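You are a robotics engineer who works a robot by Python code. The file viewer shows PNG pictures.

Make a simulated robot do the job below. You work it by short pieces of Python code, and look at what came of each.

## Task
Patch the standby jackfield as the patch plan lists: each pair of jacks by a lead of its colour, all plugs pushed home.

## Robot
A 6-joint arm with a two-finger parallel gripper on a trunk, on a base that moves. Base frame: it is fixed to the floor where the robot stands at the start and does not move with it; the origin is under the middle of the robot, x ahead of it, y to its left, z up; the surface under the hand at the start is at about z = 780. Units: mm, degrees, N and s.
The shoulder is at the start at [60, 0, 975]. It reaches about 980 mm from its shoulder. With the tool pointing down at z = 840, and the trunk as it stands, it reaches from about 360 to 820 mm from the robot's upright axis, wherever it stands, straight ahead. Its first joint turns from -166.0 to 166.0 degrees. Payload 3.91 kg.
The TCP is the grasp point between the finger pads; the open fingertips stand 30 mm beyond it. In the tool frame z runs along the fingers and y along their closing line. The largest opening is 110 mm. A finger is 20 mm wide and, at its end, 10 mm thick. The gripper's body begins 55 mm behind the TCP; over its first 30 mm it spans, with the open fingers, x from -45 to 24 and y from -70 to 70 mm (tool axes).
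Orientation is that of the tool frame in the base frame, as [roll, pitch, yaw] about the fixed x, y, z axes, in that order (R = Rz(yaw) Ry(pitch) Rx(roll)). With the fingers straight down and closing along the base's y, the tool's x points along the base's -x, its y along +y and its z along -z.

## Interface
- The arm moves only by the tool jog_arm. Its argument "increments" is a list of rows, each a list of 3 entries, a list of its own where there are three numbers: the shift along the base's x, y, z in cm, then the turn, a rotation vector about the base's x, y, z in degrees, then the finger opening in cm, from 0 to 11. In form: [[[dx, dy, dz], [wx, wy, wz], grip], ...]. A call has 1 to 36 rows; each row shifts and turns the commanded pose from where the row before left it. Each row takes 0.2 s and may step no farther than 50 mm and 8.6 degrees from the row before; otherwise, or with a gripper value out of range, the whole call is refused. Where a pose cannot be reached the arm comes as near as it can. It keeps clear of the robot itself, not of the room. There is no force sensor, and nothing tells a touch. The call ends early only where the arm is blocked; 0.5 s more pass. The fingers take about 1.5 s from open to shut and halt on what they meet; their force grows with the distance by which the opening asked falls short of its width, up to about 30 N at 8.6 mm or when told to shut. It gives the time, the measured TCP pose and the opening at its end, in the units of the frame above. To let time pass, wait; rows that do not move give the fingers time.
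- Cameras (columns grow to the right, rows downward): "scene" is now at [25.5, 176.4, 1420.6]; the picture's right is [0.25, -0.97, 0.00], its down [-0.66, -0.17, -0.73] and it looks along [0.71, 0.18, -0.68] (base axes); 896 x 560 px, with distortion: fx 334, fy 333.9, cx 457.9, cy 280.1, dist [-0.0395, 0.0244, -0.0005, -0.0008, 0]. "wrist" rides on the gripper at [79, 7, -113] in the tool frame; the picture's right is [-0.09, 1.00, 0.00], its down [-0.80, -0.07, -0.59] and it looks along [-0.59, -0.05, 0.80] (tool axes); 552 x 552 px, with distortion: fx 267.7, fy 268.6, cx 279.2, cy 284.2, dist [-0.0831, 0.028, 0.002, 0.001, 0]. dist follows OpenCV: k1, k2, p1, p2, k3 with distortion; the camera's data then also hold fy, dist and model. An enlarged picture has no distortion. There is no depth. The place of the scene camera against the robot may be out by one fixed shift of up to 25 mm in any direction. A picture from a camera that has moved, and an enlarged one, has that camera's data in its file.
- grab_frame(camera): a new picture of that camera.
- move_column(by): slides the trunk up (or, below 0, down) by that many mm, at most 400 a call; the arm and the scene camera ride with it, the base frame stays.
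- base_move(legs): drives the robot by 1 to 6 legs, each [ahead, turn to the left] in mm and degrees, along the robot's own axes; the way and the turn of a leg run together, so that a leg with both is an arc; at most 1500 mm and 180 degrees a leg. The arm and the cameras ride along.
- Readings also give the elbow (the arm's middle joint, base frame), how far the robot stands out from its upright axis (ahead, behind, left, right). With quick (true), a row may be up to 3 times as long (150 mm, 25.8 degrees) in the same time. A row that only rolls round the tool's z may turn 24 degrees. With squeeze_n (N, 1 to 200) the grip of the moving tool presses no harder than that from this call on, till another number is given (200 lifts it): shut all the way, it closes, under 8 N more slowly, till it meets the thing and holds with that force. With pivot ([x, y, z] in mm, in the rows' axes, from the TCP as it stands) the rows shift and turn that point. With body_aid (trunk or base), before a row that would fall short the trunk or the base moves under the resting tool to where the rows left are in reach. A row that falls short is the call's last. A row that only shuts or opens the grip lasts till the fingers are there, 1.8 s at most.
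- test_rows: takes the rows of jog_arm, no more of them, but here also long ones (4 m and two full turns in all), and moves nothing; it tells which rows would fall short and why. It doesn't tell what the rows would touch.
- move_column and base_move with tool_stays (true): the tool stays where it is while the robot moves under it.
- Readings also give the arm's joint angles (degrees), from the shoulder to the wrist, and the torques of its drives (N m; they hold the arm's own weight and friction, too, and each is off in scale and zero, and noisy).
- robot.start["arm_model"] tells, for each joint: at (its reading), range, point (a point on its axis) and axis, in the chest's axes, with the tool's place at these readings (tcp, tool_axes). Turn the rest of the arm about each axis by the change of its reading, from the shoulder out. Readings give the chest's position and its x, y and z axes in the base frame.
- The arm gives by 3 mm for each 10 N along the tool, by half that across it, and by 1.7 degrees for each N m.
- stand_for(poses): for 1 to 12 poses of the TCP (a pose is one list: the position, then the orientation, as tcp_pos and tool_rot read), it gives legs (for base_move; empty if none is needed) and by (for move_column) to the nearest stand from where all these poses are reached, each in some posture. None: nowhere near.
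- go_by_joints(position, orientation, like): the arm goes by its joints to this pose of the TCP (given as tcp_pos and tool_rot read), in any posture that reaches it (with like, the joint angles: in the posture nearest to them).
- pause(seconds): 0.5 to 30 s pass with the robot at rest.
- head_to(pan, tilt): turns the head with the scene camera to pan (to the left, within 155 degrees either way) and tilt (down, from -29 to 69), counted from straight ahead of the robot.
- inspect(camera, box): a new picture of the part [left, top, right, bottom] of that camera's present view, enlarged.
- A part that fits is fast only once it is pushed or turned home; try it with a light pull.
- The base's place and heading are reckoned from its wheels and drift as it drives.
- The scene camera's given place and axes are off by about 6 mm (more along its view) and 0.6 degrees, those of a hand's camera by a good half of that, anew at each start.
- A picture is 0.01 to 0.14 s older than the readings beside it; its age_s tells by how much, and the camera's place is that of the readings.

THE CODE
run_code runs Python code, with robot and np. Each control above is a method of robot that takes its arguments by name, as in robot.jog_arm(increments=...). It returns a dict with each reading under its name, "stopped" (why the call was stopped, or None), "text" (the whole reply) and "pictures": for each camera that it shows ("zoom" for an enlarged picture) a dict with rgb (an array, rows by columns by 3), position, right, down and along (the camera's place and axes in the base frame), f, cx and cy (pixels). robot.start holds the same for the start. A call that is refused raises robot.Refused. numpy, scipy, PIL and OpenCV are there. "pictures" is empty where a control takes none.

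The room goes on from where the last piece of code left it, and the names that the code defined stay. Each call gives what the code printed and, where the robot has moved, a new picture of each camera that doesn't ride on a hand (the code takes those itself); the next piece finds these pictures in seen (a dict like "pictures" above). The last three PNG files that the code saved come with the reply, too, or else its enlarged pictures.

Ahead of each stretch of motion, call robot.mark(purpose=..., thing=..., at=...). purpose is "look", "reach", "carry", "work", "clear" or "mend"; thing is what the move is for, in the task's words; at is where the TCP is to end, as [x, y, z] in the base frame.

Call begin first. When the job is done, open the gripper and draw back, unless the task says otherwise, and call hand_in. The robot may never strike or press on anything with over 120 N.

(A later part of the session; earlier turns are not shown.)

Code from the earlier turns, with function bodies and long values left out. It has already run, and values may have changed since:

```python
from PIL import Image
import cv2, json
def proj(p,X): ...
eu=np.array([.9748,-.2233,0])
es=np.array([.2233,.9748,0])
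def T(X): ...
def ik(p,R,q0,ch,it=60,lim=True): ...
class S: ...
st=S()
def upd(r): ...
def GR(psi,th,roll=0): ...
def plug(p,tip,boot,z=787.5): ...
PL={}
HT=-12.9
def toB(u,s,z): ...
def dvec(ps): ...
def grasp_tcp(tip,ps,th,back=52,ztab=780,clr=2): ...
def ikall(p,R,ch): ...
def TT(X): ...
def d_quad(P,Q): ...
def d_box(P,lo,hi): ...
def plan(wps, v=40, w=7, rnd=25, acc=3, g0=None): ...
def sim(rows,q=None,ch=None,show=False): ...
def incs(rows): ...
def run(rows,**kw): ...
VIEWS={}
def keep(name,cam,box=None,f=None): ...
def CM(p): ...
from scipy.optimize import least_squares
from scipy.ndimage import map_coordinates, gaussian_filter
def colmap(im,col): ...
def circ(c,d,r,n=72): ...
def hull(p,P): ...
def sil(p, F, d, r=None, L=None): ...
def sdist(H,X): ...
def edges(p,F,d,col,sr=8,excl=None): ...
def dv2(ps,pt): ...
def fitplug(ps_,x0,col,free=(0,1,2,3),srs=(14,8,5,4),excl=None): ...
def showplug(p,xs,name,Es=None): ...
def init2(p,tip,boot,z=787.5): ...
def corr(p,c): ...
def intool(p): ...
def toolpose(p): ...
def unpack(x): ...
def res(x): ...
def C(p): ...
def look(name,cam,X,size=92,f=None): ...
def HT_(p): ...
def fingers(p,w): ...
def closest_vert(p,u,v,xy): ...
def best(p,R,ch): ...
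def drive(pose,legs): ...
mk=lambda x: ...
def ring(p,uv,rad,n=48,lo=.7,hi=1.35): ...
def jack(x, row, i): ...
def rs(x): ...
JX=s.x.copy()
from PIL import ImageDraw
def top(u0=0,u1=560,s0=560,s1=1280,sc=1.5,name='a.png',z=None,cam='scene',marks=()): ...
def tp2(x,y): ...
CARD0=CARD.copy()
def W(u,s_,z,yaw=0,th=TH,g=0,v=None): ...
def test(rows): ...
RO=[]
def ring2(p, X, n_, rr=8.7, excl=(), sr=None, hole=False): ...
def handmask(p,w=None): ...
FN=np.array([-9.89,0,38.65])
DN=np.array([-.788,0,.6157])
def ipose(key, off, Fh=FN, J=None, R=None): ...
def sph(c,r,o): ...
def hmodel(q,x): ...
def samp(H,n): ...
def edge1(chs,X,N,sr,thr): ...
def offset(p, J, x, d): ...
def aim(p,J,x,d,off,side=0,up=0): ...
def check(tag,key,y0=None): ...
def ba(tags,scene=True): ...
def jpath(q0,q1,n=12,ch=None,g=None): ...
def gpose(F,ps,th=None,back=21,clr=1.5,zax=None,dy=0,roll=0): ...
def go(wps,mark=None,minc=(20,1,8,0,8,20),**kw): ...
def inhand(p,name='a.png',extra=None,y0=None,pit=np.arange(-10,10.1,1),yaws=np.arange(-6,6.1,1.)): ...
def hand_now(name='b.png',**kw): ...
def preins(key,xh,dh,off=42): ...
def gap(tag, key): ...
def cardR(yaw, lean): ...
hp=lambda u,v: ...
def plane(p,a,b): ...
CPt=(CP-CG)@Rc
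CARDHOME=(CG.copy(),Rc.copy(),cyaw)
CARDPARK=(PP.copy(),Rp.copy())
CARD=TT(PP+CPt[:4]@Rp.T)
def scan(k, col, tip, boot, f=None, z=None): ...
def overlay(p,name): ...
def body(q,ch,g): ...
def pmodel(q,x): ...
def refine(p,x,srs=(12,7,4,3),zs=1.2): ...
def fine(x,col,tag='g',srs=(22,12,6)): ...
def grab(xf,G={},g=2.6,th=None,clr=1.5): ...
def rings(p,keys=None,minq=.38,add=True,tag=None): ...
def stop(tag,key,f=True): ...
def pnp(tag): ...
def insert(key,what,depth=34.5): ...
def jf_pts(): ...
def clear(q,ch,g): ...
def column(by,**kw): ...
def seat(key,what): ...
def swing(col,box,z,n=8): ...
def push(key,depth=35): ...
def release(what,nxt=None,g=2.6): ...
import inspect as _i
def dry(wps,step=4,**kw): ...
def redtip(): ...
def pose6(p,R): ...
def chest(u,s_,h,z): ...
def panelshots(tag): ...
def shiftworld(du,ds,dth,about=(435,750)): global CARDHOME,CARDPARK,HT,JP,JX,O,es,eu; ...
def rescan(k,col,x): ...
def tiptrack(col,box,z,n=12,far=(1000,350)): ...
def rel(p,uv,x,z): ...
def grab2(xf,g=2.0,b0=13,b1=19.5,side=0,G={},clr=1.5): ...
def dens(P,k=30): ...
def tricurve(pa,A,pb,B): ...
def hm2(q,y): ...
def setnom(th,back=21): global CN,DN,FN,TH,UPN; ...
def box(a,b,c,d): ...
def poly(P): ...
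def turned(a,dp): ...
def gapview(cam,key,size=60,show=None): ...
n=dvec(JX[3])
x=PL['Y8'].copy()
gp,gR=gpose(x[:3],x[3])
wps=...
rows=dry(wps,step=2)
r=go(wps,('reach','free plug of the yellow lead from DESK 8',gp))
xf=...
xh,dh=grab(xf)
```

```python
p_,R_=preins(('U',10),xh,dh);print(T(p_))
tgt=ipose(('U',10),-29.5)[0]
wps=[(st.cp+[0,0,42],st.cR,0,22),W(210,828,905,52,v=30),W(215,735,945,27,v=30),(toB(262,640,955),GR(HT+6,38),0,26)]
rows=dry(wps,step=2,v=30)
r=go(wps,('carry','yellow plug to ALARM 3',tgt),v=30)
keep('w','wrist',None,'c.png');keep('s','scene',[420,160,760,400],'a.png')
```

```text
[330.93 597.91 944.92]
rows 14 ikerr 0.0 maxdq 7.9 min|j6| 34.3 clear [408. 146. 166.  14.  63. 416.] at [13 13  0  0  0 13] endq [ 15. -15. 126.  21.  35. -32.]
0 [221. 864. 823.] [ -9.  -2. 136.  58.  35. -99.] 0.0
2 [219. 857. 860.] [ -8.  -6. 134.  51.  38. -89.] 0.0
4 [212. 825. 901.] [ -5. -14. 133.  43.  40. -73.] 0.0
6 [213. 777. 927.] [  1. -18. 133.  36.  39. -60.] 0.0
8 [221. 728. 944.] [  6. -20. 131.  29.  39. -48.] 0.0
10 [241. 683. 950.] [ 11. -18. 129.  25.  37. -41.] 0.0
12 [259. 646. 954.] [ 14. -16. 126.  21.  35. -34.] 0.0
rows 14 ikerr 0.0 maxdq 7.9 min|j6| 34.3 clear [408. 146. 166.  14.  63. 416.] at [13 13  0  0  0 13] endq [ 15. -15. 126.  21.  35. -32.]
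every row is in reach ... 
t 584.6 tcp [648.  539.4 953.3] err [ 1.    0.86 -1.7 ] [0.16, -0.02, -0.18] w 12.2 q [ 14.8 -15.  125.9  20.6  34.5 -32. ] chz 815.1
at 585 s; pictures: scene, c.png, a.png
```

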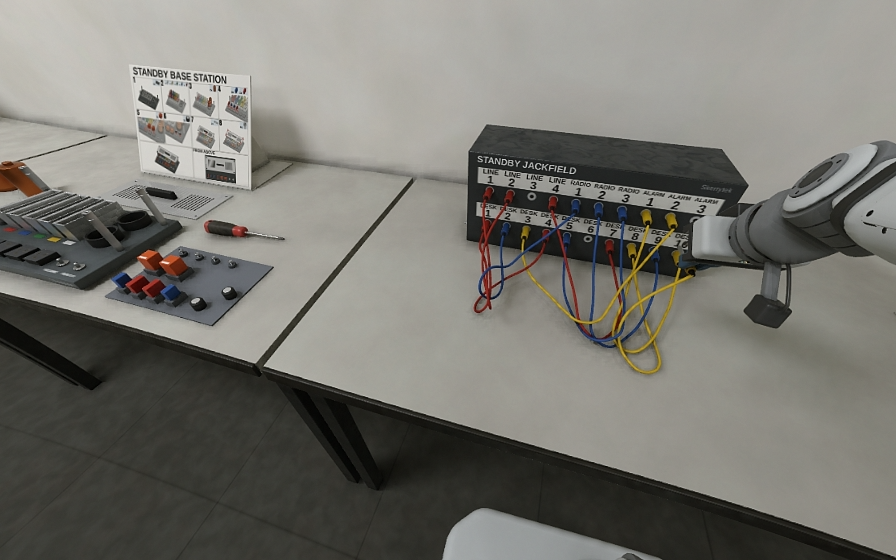

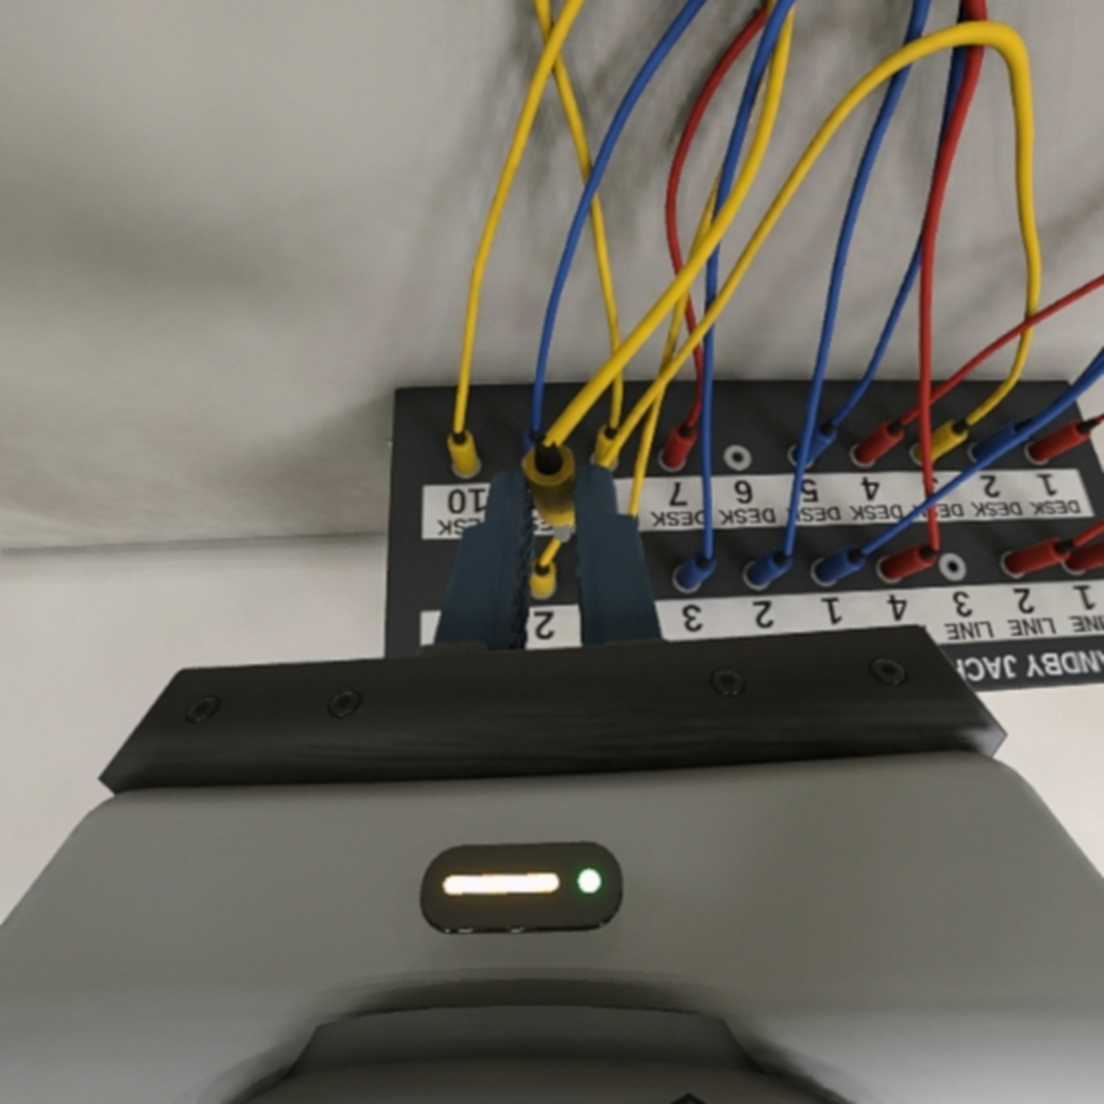

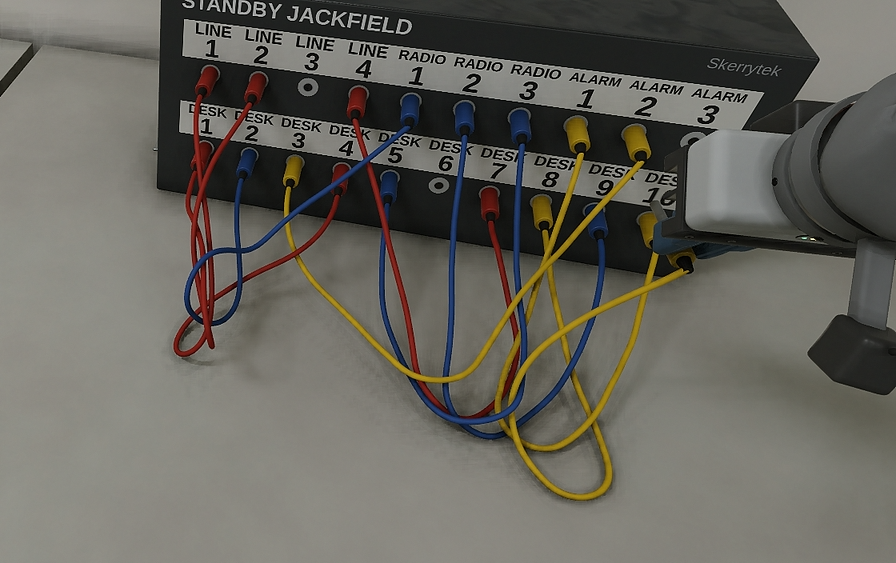

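```python
xh,dh=hand_now()
p_,R_=preins(('U',10),xh,dh)
r=go([(p_+[0,0,5]-dvec(HT)*22,R_,0,26),(p_,R_,0,20)],None,v=30)
if r: o=check('U10a',('U',10),y0=st.y)
```

```text
hand [-0.82  0.26 -1.04  0.79  0.02]
rows 6 ikerr 0.0 maxdq 2.8 min|j6| 30.0 clear [373.  77. 104. 135. 116. 347.] at [5 5 5 5 5 5] endq [ 17.  -4. 118.  19.  30. -28.]
t 586.3 tcp [706.4 482.4 943.9] err [ 1.82  0.85 -0.83] [0.02, 0.08, 0.22] w 12.2 q [ 16.9  -4.1 117.6  18.6  30.1 -27.8] chz 815.1
pnp [-0.14  0.12 -0.67  0.16 -0.04 -0.01] 0.13 2 hand [-0.78  0.28 -1.    0.92 -0.1 ] tip off [-41.41   1.73   1.08] dir [ 0.03 -0.35]
at 586 s; pictures: scene, b.png, a.png
```

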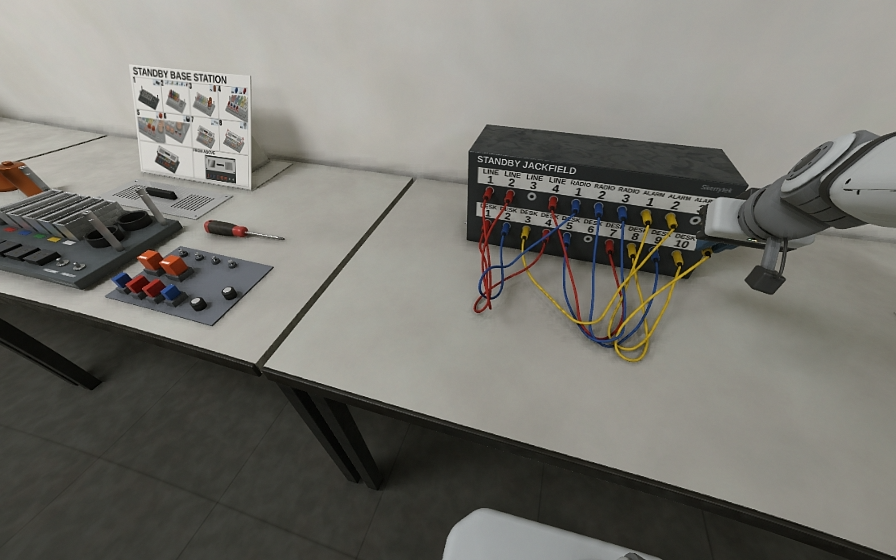

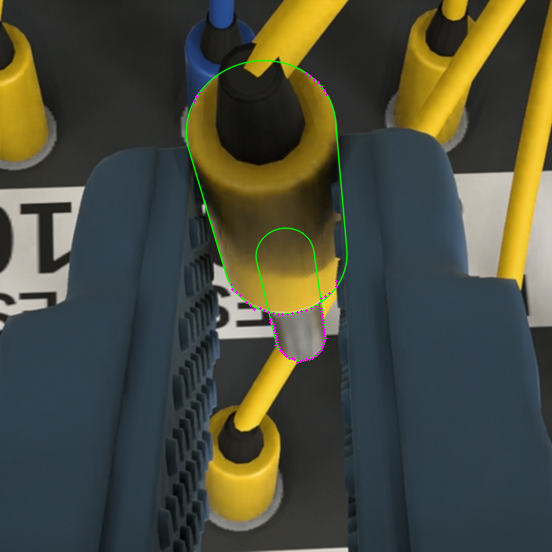

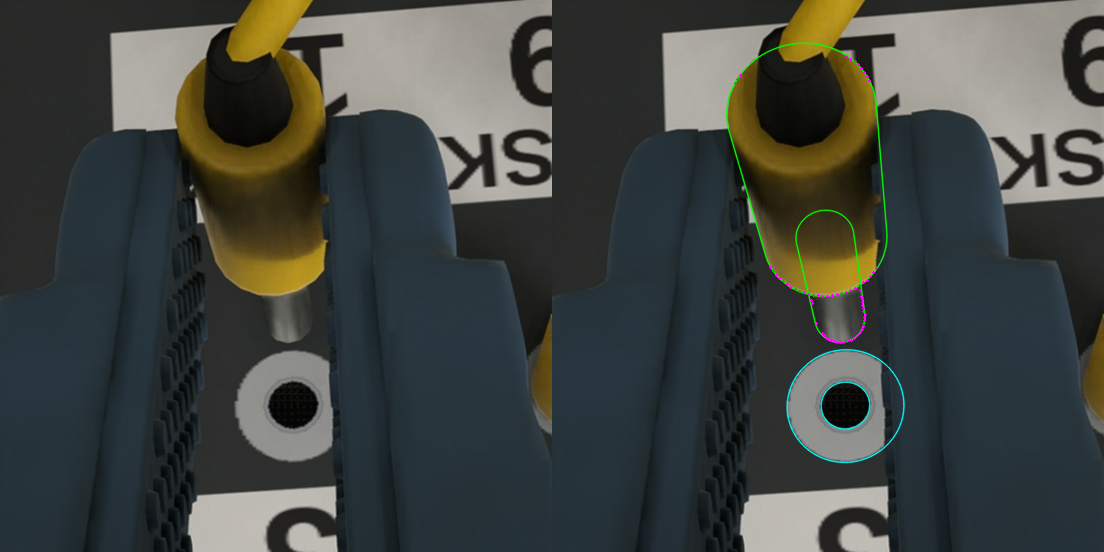

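```python
ok=seat(('U',10),'yellow plug in ALARM 3')
```

```text
t 587.9 tcp [742.1 471.7 943.5] err [1.23 0.68 0.22] [0.16, -0.0, 0.18] w 12.2 q [ 15.9   1.  112.6  18.   29.4 -26.5] chz 815.1
Traceback (most recent call last):
  File "code61", line 48, in insert
    o=check(tag+'a%d'%len(RO),key,y0=st.y)
  File "code34", line 7, in check
    ps=stop(tag,key,False);f,x,e,n=pnp(tag);J=f(key)
                                   ~~~^^^^^
  File "code61", line 30, in pnp
    s=least_squares(rs,np.zeros(6),loss='soft_l1');x=s.x
  File "code61", line 29, in rs
    def rs(x): return np.r_[np.concatenate([(proj(C(p),c+x[:3]+rv(np.radians(x[3:]))@(jack(JX,*k)-c))[0]-uv)*1000/p['f']/.35 for p,k,uv,_ in ob]),x[:3]/1.3,(x[3:]-[.12,-.03,0])/.17]
                            ~~~~~~~~~~~~~~^^^^^^^^^^^^^^^^^^^^^^^^^^^^^^^^^^^^^^^^^^^^^^^^^^^^^^^^^^^^^^^^^^^^^^^^^^^^^^^^^^^^^^^^^^^^^^^^^^^^^^^
ValueError: need at least one array to concatenate
at 588 s; pictures: scene, 1760_zoom.png, 1762_zoom.png, 1764_zoom.png
```

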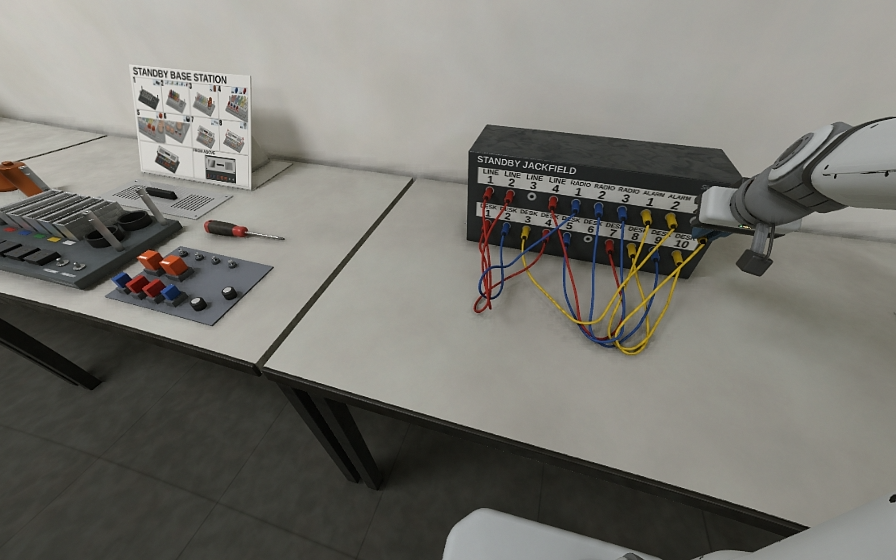

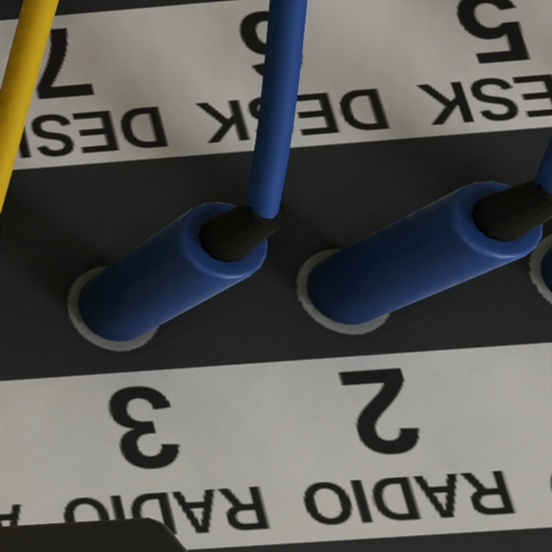

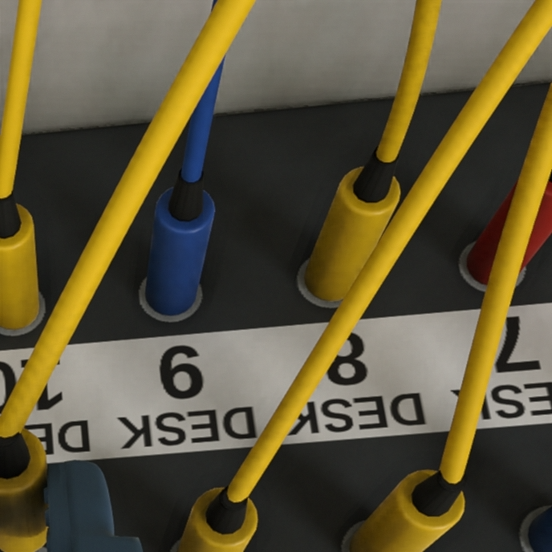

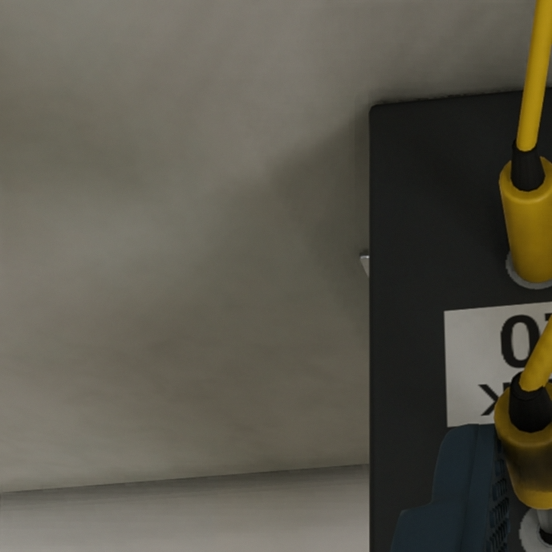

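```python
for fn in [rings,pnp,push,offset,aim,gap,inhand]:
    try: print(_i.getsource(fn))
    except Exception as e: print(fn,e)
p=look('h','wrist',st.p+st.R@(FN+DN*10),92)
J=st.m[1];n=dvec(JX[3])
ex=[proj(C(p),circ(J,n,rr)) for rr in(8.9,3.7)]
xh,dh,y=inhand(p,'_t.png',extra=ex,y0=st.y);print(y,offset(p,J,xh,dh))
Image.fromarray(np.hstack([p['rgb'],np.array(Image.open('_t.png'))])).save('a.png');import os;os.remove('_t.png')
```

```text
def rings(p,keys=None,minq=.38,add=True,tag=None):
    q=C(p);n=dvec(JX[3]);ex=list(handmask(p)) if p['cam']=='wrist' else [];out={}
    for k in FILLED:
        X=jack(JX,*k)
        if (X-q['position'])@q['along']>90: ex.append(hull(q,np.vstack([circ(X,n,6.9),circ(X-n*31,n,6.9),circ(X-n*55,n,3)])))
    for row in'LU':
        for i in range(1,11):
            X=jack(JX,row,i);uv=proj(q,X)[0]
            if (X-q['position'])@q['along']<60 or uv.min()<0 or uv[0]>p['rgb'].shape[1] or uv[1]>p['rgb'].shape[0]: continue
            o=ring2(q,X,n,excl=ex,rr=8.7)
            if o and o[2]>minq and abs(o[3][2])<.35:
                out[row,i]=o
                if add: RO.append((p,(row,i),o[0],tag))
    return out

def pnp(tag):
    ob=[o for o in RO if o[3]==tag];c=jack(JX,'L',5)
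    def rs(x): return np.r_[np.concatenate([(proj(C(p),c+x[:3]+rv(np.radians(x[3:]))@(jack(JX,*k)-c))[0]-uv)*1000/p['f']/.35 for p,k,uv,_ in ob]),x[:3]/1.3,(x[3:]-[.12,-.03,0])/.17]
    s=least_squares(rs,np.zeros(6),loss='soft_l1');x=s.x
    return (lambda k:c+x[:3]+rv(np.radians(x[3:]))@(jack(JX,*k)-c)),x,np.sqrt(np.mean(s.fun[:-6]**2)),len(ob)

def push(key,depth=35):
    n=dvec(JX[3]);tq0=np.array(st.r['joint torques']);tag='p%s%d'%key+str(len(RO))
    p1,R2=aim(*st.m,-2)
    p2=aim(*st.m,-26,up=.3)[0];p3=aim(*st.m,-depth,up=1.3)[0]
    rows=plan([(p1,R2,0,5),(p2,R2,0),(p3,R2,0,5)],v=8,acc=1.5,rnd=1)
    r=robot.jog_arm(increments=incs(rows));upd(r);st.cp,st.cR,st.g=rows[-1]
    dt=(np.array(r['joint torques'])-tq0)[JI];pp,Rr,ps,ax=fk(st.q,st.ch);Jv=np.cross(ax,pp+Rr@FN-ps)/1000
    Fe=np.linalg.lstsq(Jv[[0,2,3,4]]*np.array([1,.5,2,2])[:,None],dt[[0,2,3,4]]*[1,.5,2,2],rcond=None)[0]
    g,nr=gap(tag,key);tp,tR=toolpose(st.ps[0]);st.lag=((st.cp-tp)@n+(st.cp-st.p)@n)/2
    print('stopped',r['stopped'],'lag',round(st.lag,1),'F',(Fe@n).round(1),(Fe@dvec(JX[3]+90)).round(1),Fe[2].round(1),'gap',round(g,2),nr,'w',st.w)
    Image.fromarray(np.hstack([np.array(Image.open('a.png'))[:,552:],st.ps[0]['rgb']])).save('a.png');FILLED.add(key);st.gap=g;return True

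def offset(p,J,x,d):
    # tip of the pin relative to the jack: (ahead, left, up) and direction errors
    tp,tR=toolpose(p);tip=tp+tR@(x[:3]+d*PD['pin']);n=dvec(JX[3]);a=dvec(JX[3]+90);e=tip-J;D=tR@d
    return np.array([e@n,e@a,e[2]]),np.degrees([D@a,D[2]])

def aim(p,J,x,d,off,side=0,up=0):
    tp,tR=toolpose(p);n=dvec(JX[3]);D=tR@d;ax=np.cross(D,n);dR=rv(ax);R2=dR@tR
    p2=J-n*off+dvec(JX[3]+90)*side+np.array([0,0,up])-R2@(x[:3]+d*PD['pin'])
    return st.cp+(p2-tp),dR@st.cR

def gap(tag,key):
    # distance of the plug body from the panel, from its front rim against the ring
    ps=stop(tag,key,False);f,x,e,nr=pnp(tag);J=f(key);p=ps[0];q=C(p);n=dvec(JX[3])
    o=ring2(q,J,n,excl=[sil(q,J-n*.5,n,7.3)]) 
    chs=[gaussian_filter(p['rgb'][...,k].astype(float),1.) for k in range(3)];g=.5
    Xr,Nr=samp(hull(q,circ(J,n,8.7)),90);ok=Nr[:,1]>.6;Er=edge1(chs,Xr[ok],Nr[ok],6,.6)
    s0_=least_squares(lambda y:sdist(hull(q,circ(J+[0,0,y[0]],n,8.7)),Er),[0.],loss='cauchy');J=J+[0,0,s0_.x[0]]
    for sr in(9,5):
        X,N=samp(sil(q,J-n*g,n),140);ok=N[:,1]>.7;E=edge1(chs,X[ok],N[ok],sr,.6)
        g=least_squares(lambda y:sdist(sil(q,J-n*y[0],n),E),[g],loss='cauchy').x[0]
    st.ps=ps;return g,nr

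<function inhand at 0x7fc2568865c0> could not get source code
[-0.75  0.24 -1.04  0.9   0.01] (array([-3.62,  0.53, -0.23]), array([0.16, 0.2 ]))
at 588 s; pictures: a.png
```

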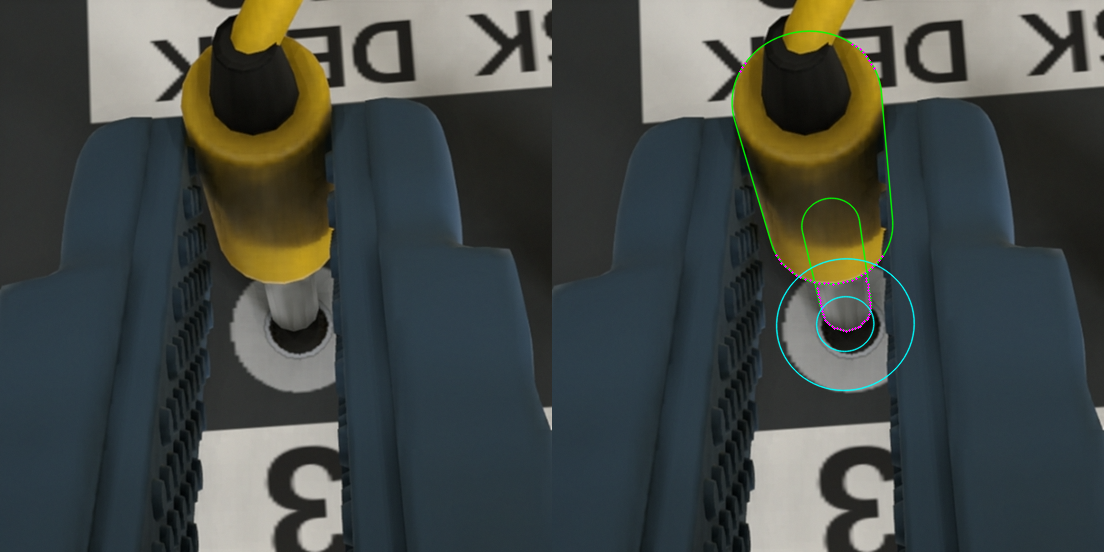

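```python
def arcfit(p,J,excl):
    q=C(p);n=dvec(JX[3]);a=dvec(JX[3]+90);up=np.array([0,0,1.]);y=np.zeros(2);g=gaussian_filter(p['rgb'].astype(float).min(2),1.)
    for sr in(12,7,4):
        Xr,Nr=samp(hull(q,circ(J+a*y[0]+up*y[1],n,8.7)),160);ok=np.ones(len(Xr),bool)
        for H in excl: ok&=sdist(H,Xr)>8
        Er=[]
        for X,N in zip(Xr[ok],Nr[ok]):
            o=np.arange(-sr,sr,.25);Y=X+o[:,None]*N;pf=map_coordinates(g,[Y[:,1],Y[:,0]],order=1);gr=-np.gradient(pf);i=np.argmax(gr)
            if 1<i<len(o)-2 and pf[:i+1].max()-pf[i:].min()>40: Er.append(Y[i])
        Er=np.array(Er);s=least_squares(lambda v:sdist(hull(q,circ(J+a*v[0]+up*v[1],n,8.7)),Er),y,loss='cauchy');y=s.x
    return J+a*y[0]+up*y[1],y,len(Er),np.abs(s.fun).mean(),Er
tp,tR=toolpose(p)
J2,yy,ne,res,Er=arcfit(p,J,list(handmask(p))+[sil(C(p),tp+tR@xh[:3],tR@dh)])
print(yy,ne,res,offset(p,J2,xh,dh))
im=p['rgb'].copy()
for rr in(8.7,3.7): cv2.polylines(im,[np.round(hull(C(p),circ(J2,n,rr))*16).astype(np.int32)],True,(0,255,255),1,cv2.LINE_AA,4)
for e in Er: cv2.circle(im,tuple(np.round(e).astype(int)),1,(255,0,255),-1)
Image.fromarray(np.hstack([p['rgb'],im])).save('a.png')
```

```text
[0.67 0.47] 60 0.396051991477908 (array([-3.62, -0.14, -0.7 ]), array([0.16, 0.2 ]))
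at 588 s; pictures: a.png
```

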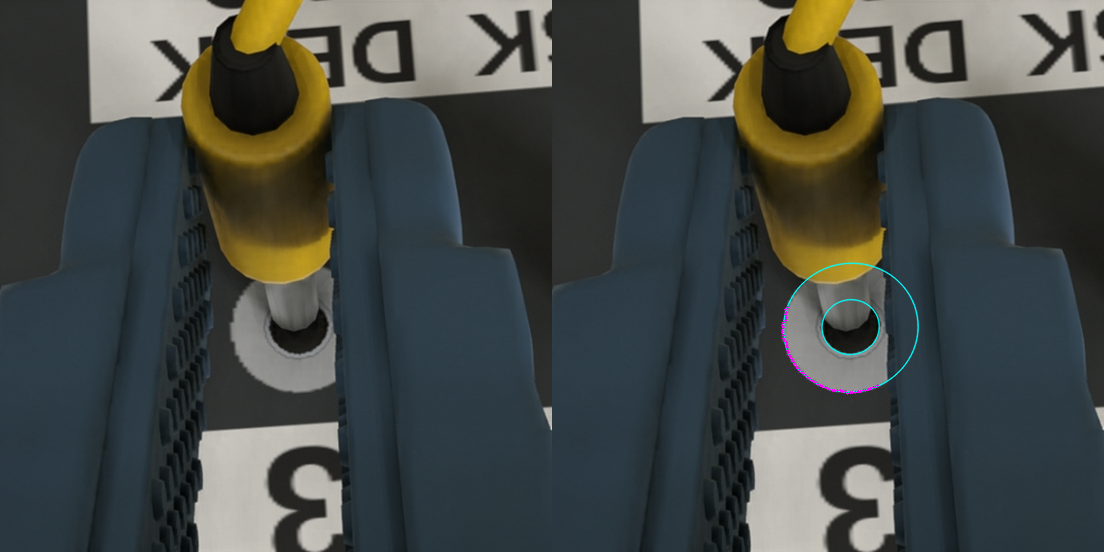

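```python
_pnp0=pnp;DJ=J2-jack(JX,'U',10)
def pnp(tag):
    if not [o for o in RO if o[3]==tag]: return (lambda k:jack(JX,*k)+DJ),np.r_[DJ,0,0,0],0.,0
    return _pnp0(tag)
st.m=(p,J2,xh,dh)
push(('U',10),34.5)
```

```text
stopped None lag 7.9 F 34.2 -3.4 -9.1 gap -0.16 1 w 12.2
at 590 s; pictures: scene, a.png
```

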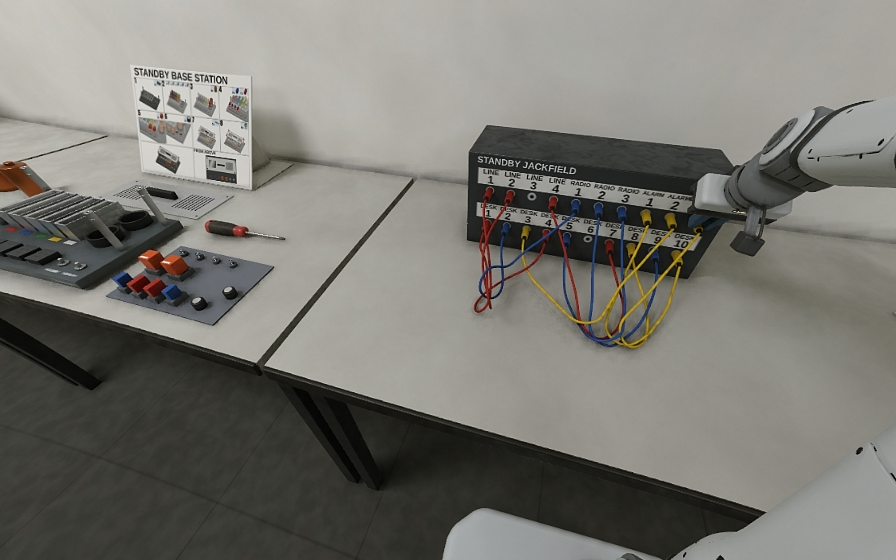

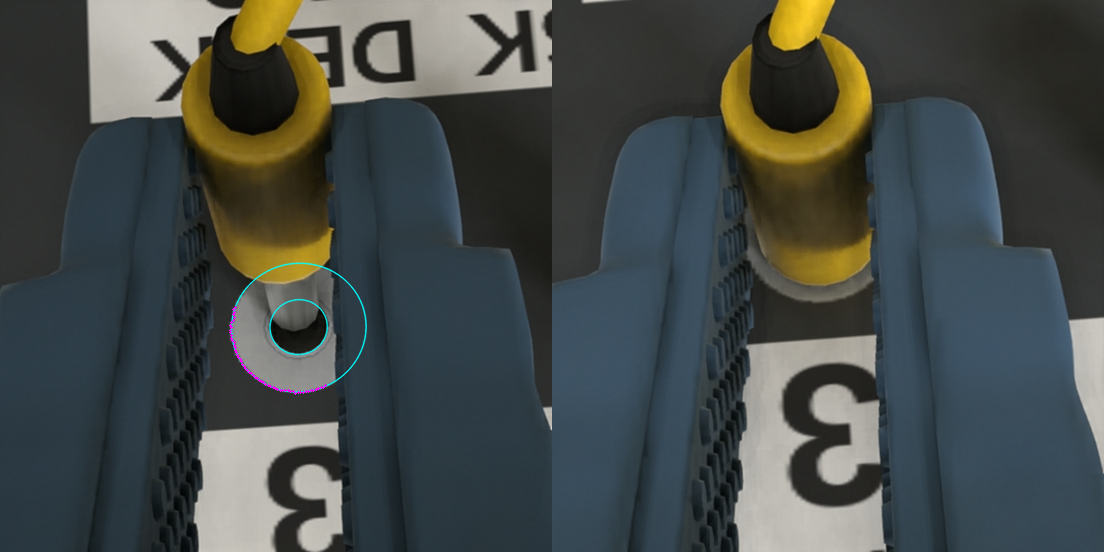

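```python
release('yellow plug in ALARM 3');print(gap('gU10x',('U',10)))
Image.fromarray(st.ps[0]['rgb']).save('a.png')
print('CARDPARK',T(CARDPARK[0]),CARDPARK[1].round(3));print('HOME',T(CARDHOME[0]),CARDHOME[1].round(3),CARDHOME[2])
print('CPt',np.round(CPt,1));print('CARD0',[T(c).round(0) for c in CARD0]);print('CARD',[T(c).round(0) for c in CARD])
print([k for k in VIEWS.keys()])
```

```text
(np.float64(-0.11704316631872558), 1)
CARDPARK [ 232.02  146.01 1017.25] [[-0.97  0.2  -0.11]
 [ 0.23  0.86 -0.46]
 [ 0.   -0.48 -0.88]]
HOME [ 286.11  517.24 1017.25] [[ 0.32  0.83 -0.45]
 [ 0.95 -0.28  0.15]
 [ 0.   -0.48 -0.88]] -5.0
CPt [[-210.    -0.5  268. ]
 [ 210.    -0.5  268. ]
 [ 210.     0.   -38. ]
 [-210.    -0.   -38. ]
 [-210.   166.6  177.6]
 [ 210.   166.6  177.6]]
CARD0 [array([-179.,  301.,  782.]), array([-242.,  724.,  782.]), array([ -98.,  744., 1051.]), array([ -38.,  330., 1051.])]
CARD [array([183.,  86., 782.]), array([-225.,  -11.,  782.]), array([-259.,  131., 1051.]), array([ 149.,  228., 1051.])]
['w0_red', 'w0_yel', 'w0_cor', 'w0_card', 'w0_left', 'w0', 'w1', 's1_card', 'w1_red', 's1_hand', 'w1_fin', 'w1_yel', 'w1_room', 's0_red', 's0_yel', 'w2_red', 's2', 'w3_red', 's3', 'w4', 's4', 'w4f', 's4_left', 's5', 's5_jf', 's5_left', 's5_tr', 't1', 't2', 't3', '_f', '_z', 'w6', 'w6a', 'w6b', 'w7c', 'w7l', 'w7r', 'w8c', 'w8l', 'w8r', 'w9c', 'w9l', 'w9r', 's9', 'w10', 'g', 't', 'h', 'tw', 'y1c', 'y1l', 'y1r', 'iL3a34c', 'iL3a34l', 'iL3a34r', 'pL337c', 'pL337l', 'pL337r', 'g3c', 'g3l', 'g3r', 'c1', 'cb', 'c2', 'ca', 'c3', 'far', 'b2c', 'b2l', 'b2r', 'wf', 'b2xc', 'b2xl', 'b2xr', 'b2xr2', 'iL2a52c', 'iL2a52l', 'iL2a52r', 'iL2a52r2', 'pL258c', 'pL258l', 'pL258r', 'pL258r2', 'g2c', 'g2l', 'g2r', 'g2r2', 'r1c', 'r1r', 'r1r2', 'iL1a68c', 'iL1a68r', 'iL1a68r2',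 'pL172c', 'pL172r', 'pL172r2', 'g1c', 'g1r', 'g1r2', 'u1c', 'u1r', 'u1r2', 'u1dl', 'u1dr', 'iU1a89c', 'iU1a89r', 'iU1a89r2', 'iU1a89dl', 'iU1a89dr', 'pU195c', 'pU195r', 'pU195r2', 'pU195dl', 'pU195dr', 'gu1c', 'gu1r', 'gu1r2', 'gu1dl', 'gu1dr', 'u2c', 'u2l', 'u2r', 'u2r2', 'u2dl', 'u2dr', 'iU2a117c', 'iU2a117l', 'iU2a117r', 'iU2a117r2', 'iU2a117dl', 'iU2a117dr', 'pU2126c', 'pU2126l', 'pU2126r', 'pU2126r2', 'pU2126dl', 'pU2126dr', 'gU2131c', 'gU2131l', 'gU2131r', 'gU2131r2', 'gU2131dl', 'gU2131dr', 'a5c', 'a5l', 'a5r', 'a5l2', 'a5r2', 'iL5a142c', 'iL5a142l', 'iL5a142r', 'iL5a142l2', 'iL5a142r2', 'pL5147c', 'pL5147l', 'pL5147r', 'pL5147l2', 'pL5147r2', 'gL5152c', 'gL5152l', 'gL5152r', 'gL5152l2', 'gL5152r2', 'y8c', 'y8l', 'y8r', 'y8l2', 'iL8a160c', 'iL8a160l', 'iL8a160r', 'iL8a160l2', 'pL8163c', 'pL8163l', 'pL8163r', 'pL8163l2', 'gx8c', 'gx8l', 'gx8r', 'gx8l2', 'g8c', 'g8l', 'g8r', 'g8l2', 's0', 's1', 'L7ac', 'L7al', 'L7ar', 'L7al2', 'iL7a178c', 'iL7a178l', 'iL7a178r', 'iL7a178l2', 'pL7182c', 'pL7182l', 'pL7182r', 'pL7182l2', 'gL7185c', 'gL7185l', 'gL7185r', 'gL7185l2', 'z1', 'z2', 'U4ac', 'U4al', 'U4ar', 'U4ar2', 'U4adl', 'U4adr', 'iU4a201c', 'iU4a201l', 'iU4a201r', 'iU4a201r2', 'iU4a201dl', 'iU4a201dr', 'pU4208c', 'pU4208l', 'pU4208r', 'pU4208r2', 'pU4208dl', 'pU4208dr', 'gU4214c', 'gU4214l', 'gU4214r', 'gU4214r2', 'gU4214dl', 'gU4214dr', 'wb0', 'wb1', 'L9ac', 'L9al', 'L9ar', 'L9al2', 'iL9a222c', 'iL9a222l', 'iL9a222r', 'iL9a222l2', 'pL9225c', 'pL9225l', 'pL9225r', 'pL9225l2', 'gL9229c', 'gL9229l', 'gL9229r', 'gL9229l2', 'U5ac', 'U5al', 'U5ar', 'U5al2', 'U5ar2', 'U5adl', 'U5adr', 'iU5a245c', 'iU5a245l', 'iU5a245r', 'iU5a245l2', 'iU5a245r2', 'iU5a245dl', 'iU5a245dr', 'pU5253c', 'pU5253l', 'pU5253r', 'pU5253l2', 'pU5253r2', 'pU5253dl', 'pU5253dr', 'gU5259c', 'gU5259l', 'gU5259r',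 'gU5259l2', 'gU5259r2', 'gU5259dl', 'gU5259dr', 'U6ac', 'U6al', 'U6ar', 'U6al2', 'U6ar2', 'U6adl', 'U6adr', 'iU6a277c', 'iU6a277l', 'iU6a277r', 'iU6a277l2', 'iU6a277r2', 'iU6a277dl', 'iU6a277dr', 'pU6284c', 'pU6284l', 'pU6284r', 'pU6284l2', 'pU6284r2', 'pU6284dl', 'pU6284dr', 'gU6290c', 'gU6290l', 'gU6290r', 'gU6290l2', 'gU6290r2', 'gU6290dl', 'gU6290dr', 'zA', 'gA', 'U7ac', 'U7al', 'U7ar', 'U7al2', 'U7adl', 'U7adr', 'iU7a308c', 'iU7a308l', 'iU7a308r', 'iU7a308l2', 'iU7a308dl', 'iU7a308dr', 'pU7314c', 'pU7314l', 'pU7314r', 'pU7314l2', 'pU7314dl', 'pU7314dr', 'gU7320c', 'gU7320l', 'gU7320r', 'gU7320l2', 'gU7320dl', 'gU7320dr', 'zY', 'zY2', 'wY', 'wY2', 'z', 'L10ac', 'L10al', 'L10al2', 'iL10a328c', 'iL10a328l', 'iL10a328l2', 'pL10330c', 'pL10330l', 'pL10330l2', 'gL10xc', 'gL10xl', 'gL10xl2', 'U8ac', 'U8al', 'U8ar', 'U8al2', 'U8adl', 'U8adr', 'iU8a340c', 'iU8a340l', 'iU8a340r', 'iU8a340l2', 'iU8a340dl', 'iU8a340dr', 'pU8346c', 'pU8346l', 'pU8346r', 'pU8346l2', 'pU8346dl', 'pU8346dr', 'gU8xc', 'gU8xl', 'gU8xr', 'gU8xl2', 'gU8xdl', 'gU8xdr', 'U9ac', 'U9al', 'U9ar', 'U9al2', 'U9adl', 'U9adr', 'iU9a359c', 'iU9a359l', 'iU9a359r', 'iU9a359l2', 'iU9a359dl', 'iU9a359dr', 'pU9360c', 'pU9360l', 'pU9360r', 'pU9360l2', 'pU9360dl', 'pU9360dr', 'gU9363c', 'gU9363l', 'gU9363r', 'gU9363l2', 'gU9363dl', 'gU9363dr', 's', 'w', 'U10ac', 'U10al', 'U10al2', 'U10adl', 'U10adr', 'iU10a368c', 'iU10a368l', 'iU10a368l2', 'iU10a368dl', 'iU10a368dr', 'pU10368c', 'pU10368l', 'pU10368l2', 'pU10368dl', 'pU10368dr', 'gU10xc', 'gU10xl', 'gU10xl2', 'gU10xdl', 'gU10xdr']
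at 591 s; pictures: scene, a.png
```

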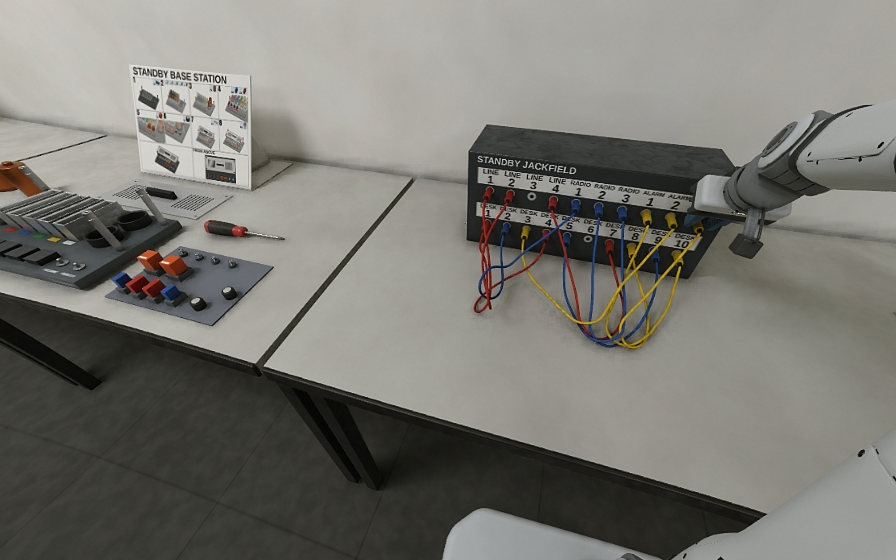

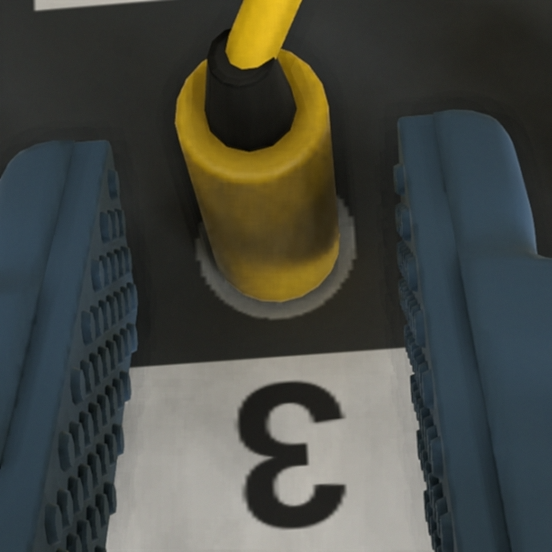

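```python
print('CARD0',np.round(CARD0));print('CARD',np.round(CARD))
for k in ['w0_card','s1_card','s2','s3','s4','s5','c1','cb','c2','ca','c3','far','s9','s0','s1']:
    v=VIEWS[k];print(k,v['cam'],v['rgb'].shape,T(v['position']).round(0),T(v['tcp']).round(0))
def sheet(keys,name,w=600,cols=3):
    ims=[Image.fromarray(VIEWS[k]['rgb']) for k in keys];ims=[im.resize((w,int(w*im.size[1]/im.size[0])),Image.LANCZOS) for im in ims]
    h=max(im.size[1] for im in ims);S=Image.new('RGB',(w*cols,h*int(np.ceil(len(ims)/cols))))
    for i,im in enumerate(ims): S.paste(im,((i%cols)*w,(i//cols)*h));ImageDraw.Draw(S).text(((i%cols)*w+4,(i//cols)*h+4),keys[i],fill=(0,255,0))
    S.save(name)
sheet(['w0_card','s1_card','c1','cb','c2','ca'],'a.png')
sheet(['c3','far','s9','s5'],'b.png',w=896,cols=2)
```

```text
CARD0 [[ 139.  311.  782.]
 [ 176.  737.  782.]
 [ 321.  723. 1051.]
 [ 283.  307. 1051.]]
CARD [[ 442.   18.  782.]
 [  22.   18.  782.]
 [  22.  164. 1051.]
 [ 442.  164. 1051.]]
w0_card wrist (552, 552, 3) [ -89.  316. 1309.] [  -9.  327. 1195.]
s1_card scene (563, 896, 3) [-259.  144. 1421.] [334. 193. 921.]
s2 scene (563, 896, 3) [-188.  867. 1349.] [ 266. 1118. 1410.]
s3 scene (563, 896, 3) [-258.  144. 1421.] [330. 195. 812.]
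s4 scene (563, 896, 3) [-258.  144. 1421.] [ 363.  157. 1410.]
s5 scene (560, 896, 3) [-184.  720. 1421.] [ 135.  214. 1420.]
c1 wrist (552, 552, 3) [ 364.  595. 1212.] [ 312.  520. 1107.]
cb scene (560, 896, 3) [-184.  720. 1421.] [ 286.  522. 1019.]
c2 wrist (552, 552, 3) [ 354.  597. 1113.] [ 286.  522. 1019.]
ca scene (563, 896, 3) [-183.  720. 1421.] [ 287.  522. 1025.]
c3 wrist (552, 552, 3) [ 155.  211. 1116.] [ 235.  151. 1020.]
far scene (563, 896, 3) [-183.  720. 1421.] [ 235.  151. 1020.]
s9 scene (563, 896, 3) [-187.  720. 1421.] [403. 860. 866.]
s0 scene (560, 896, 3) [-188.  867. 1262.] [ 263.  291. 1195.]
s1 scene (563, 896, 3) [-188.  867. 1349.] [ 266. 1118. 1410.]
at 591 s; pictures: a.png, b.png
```

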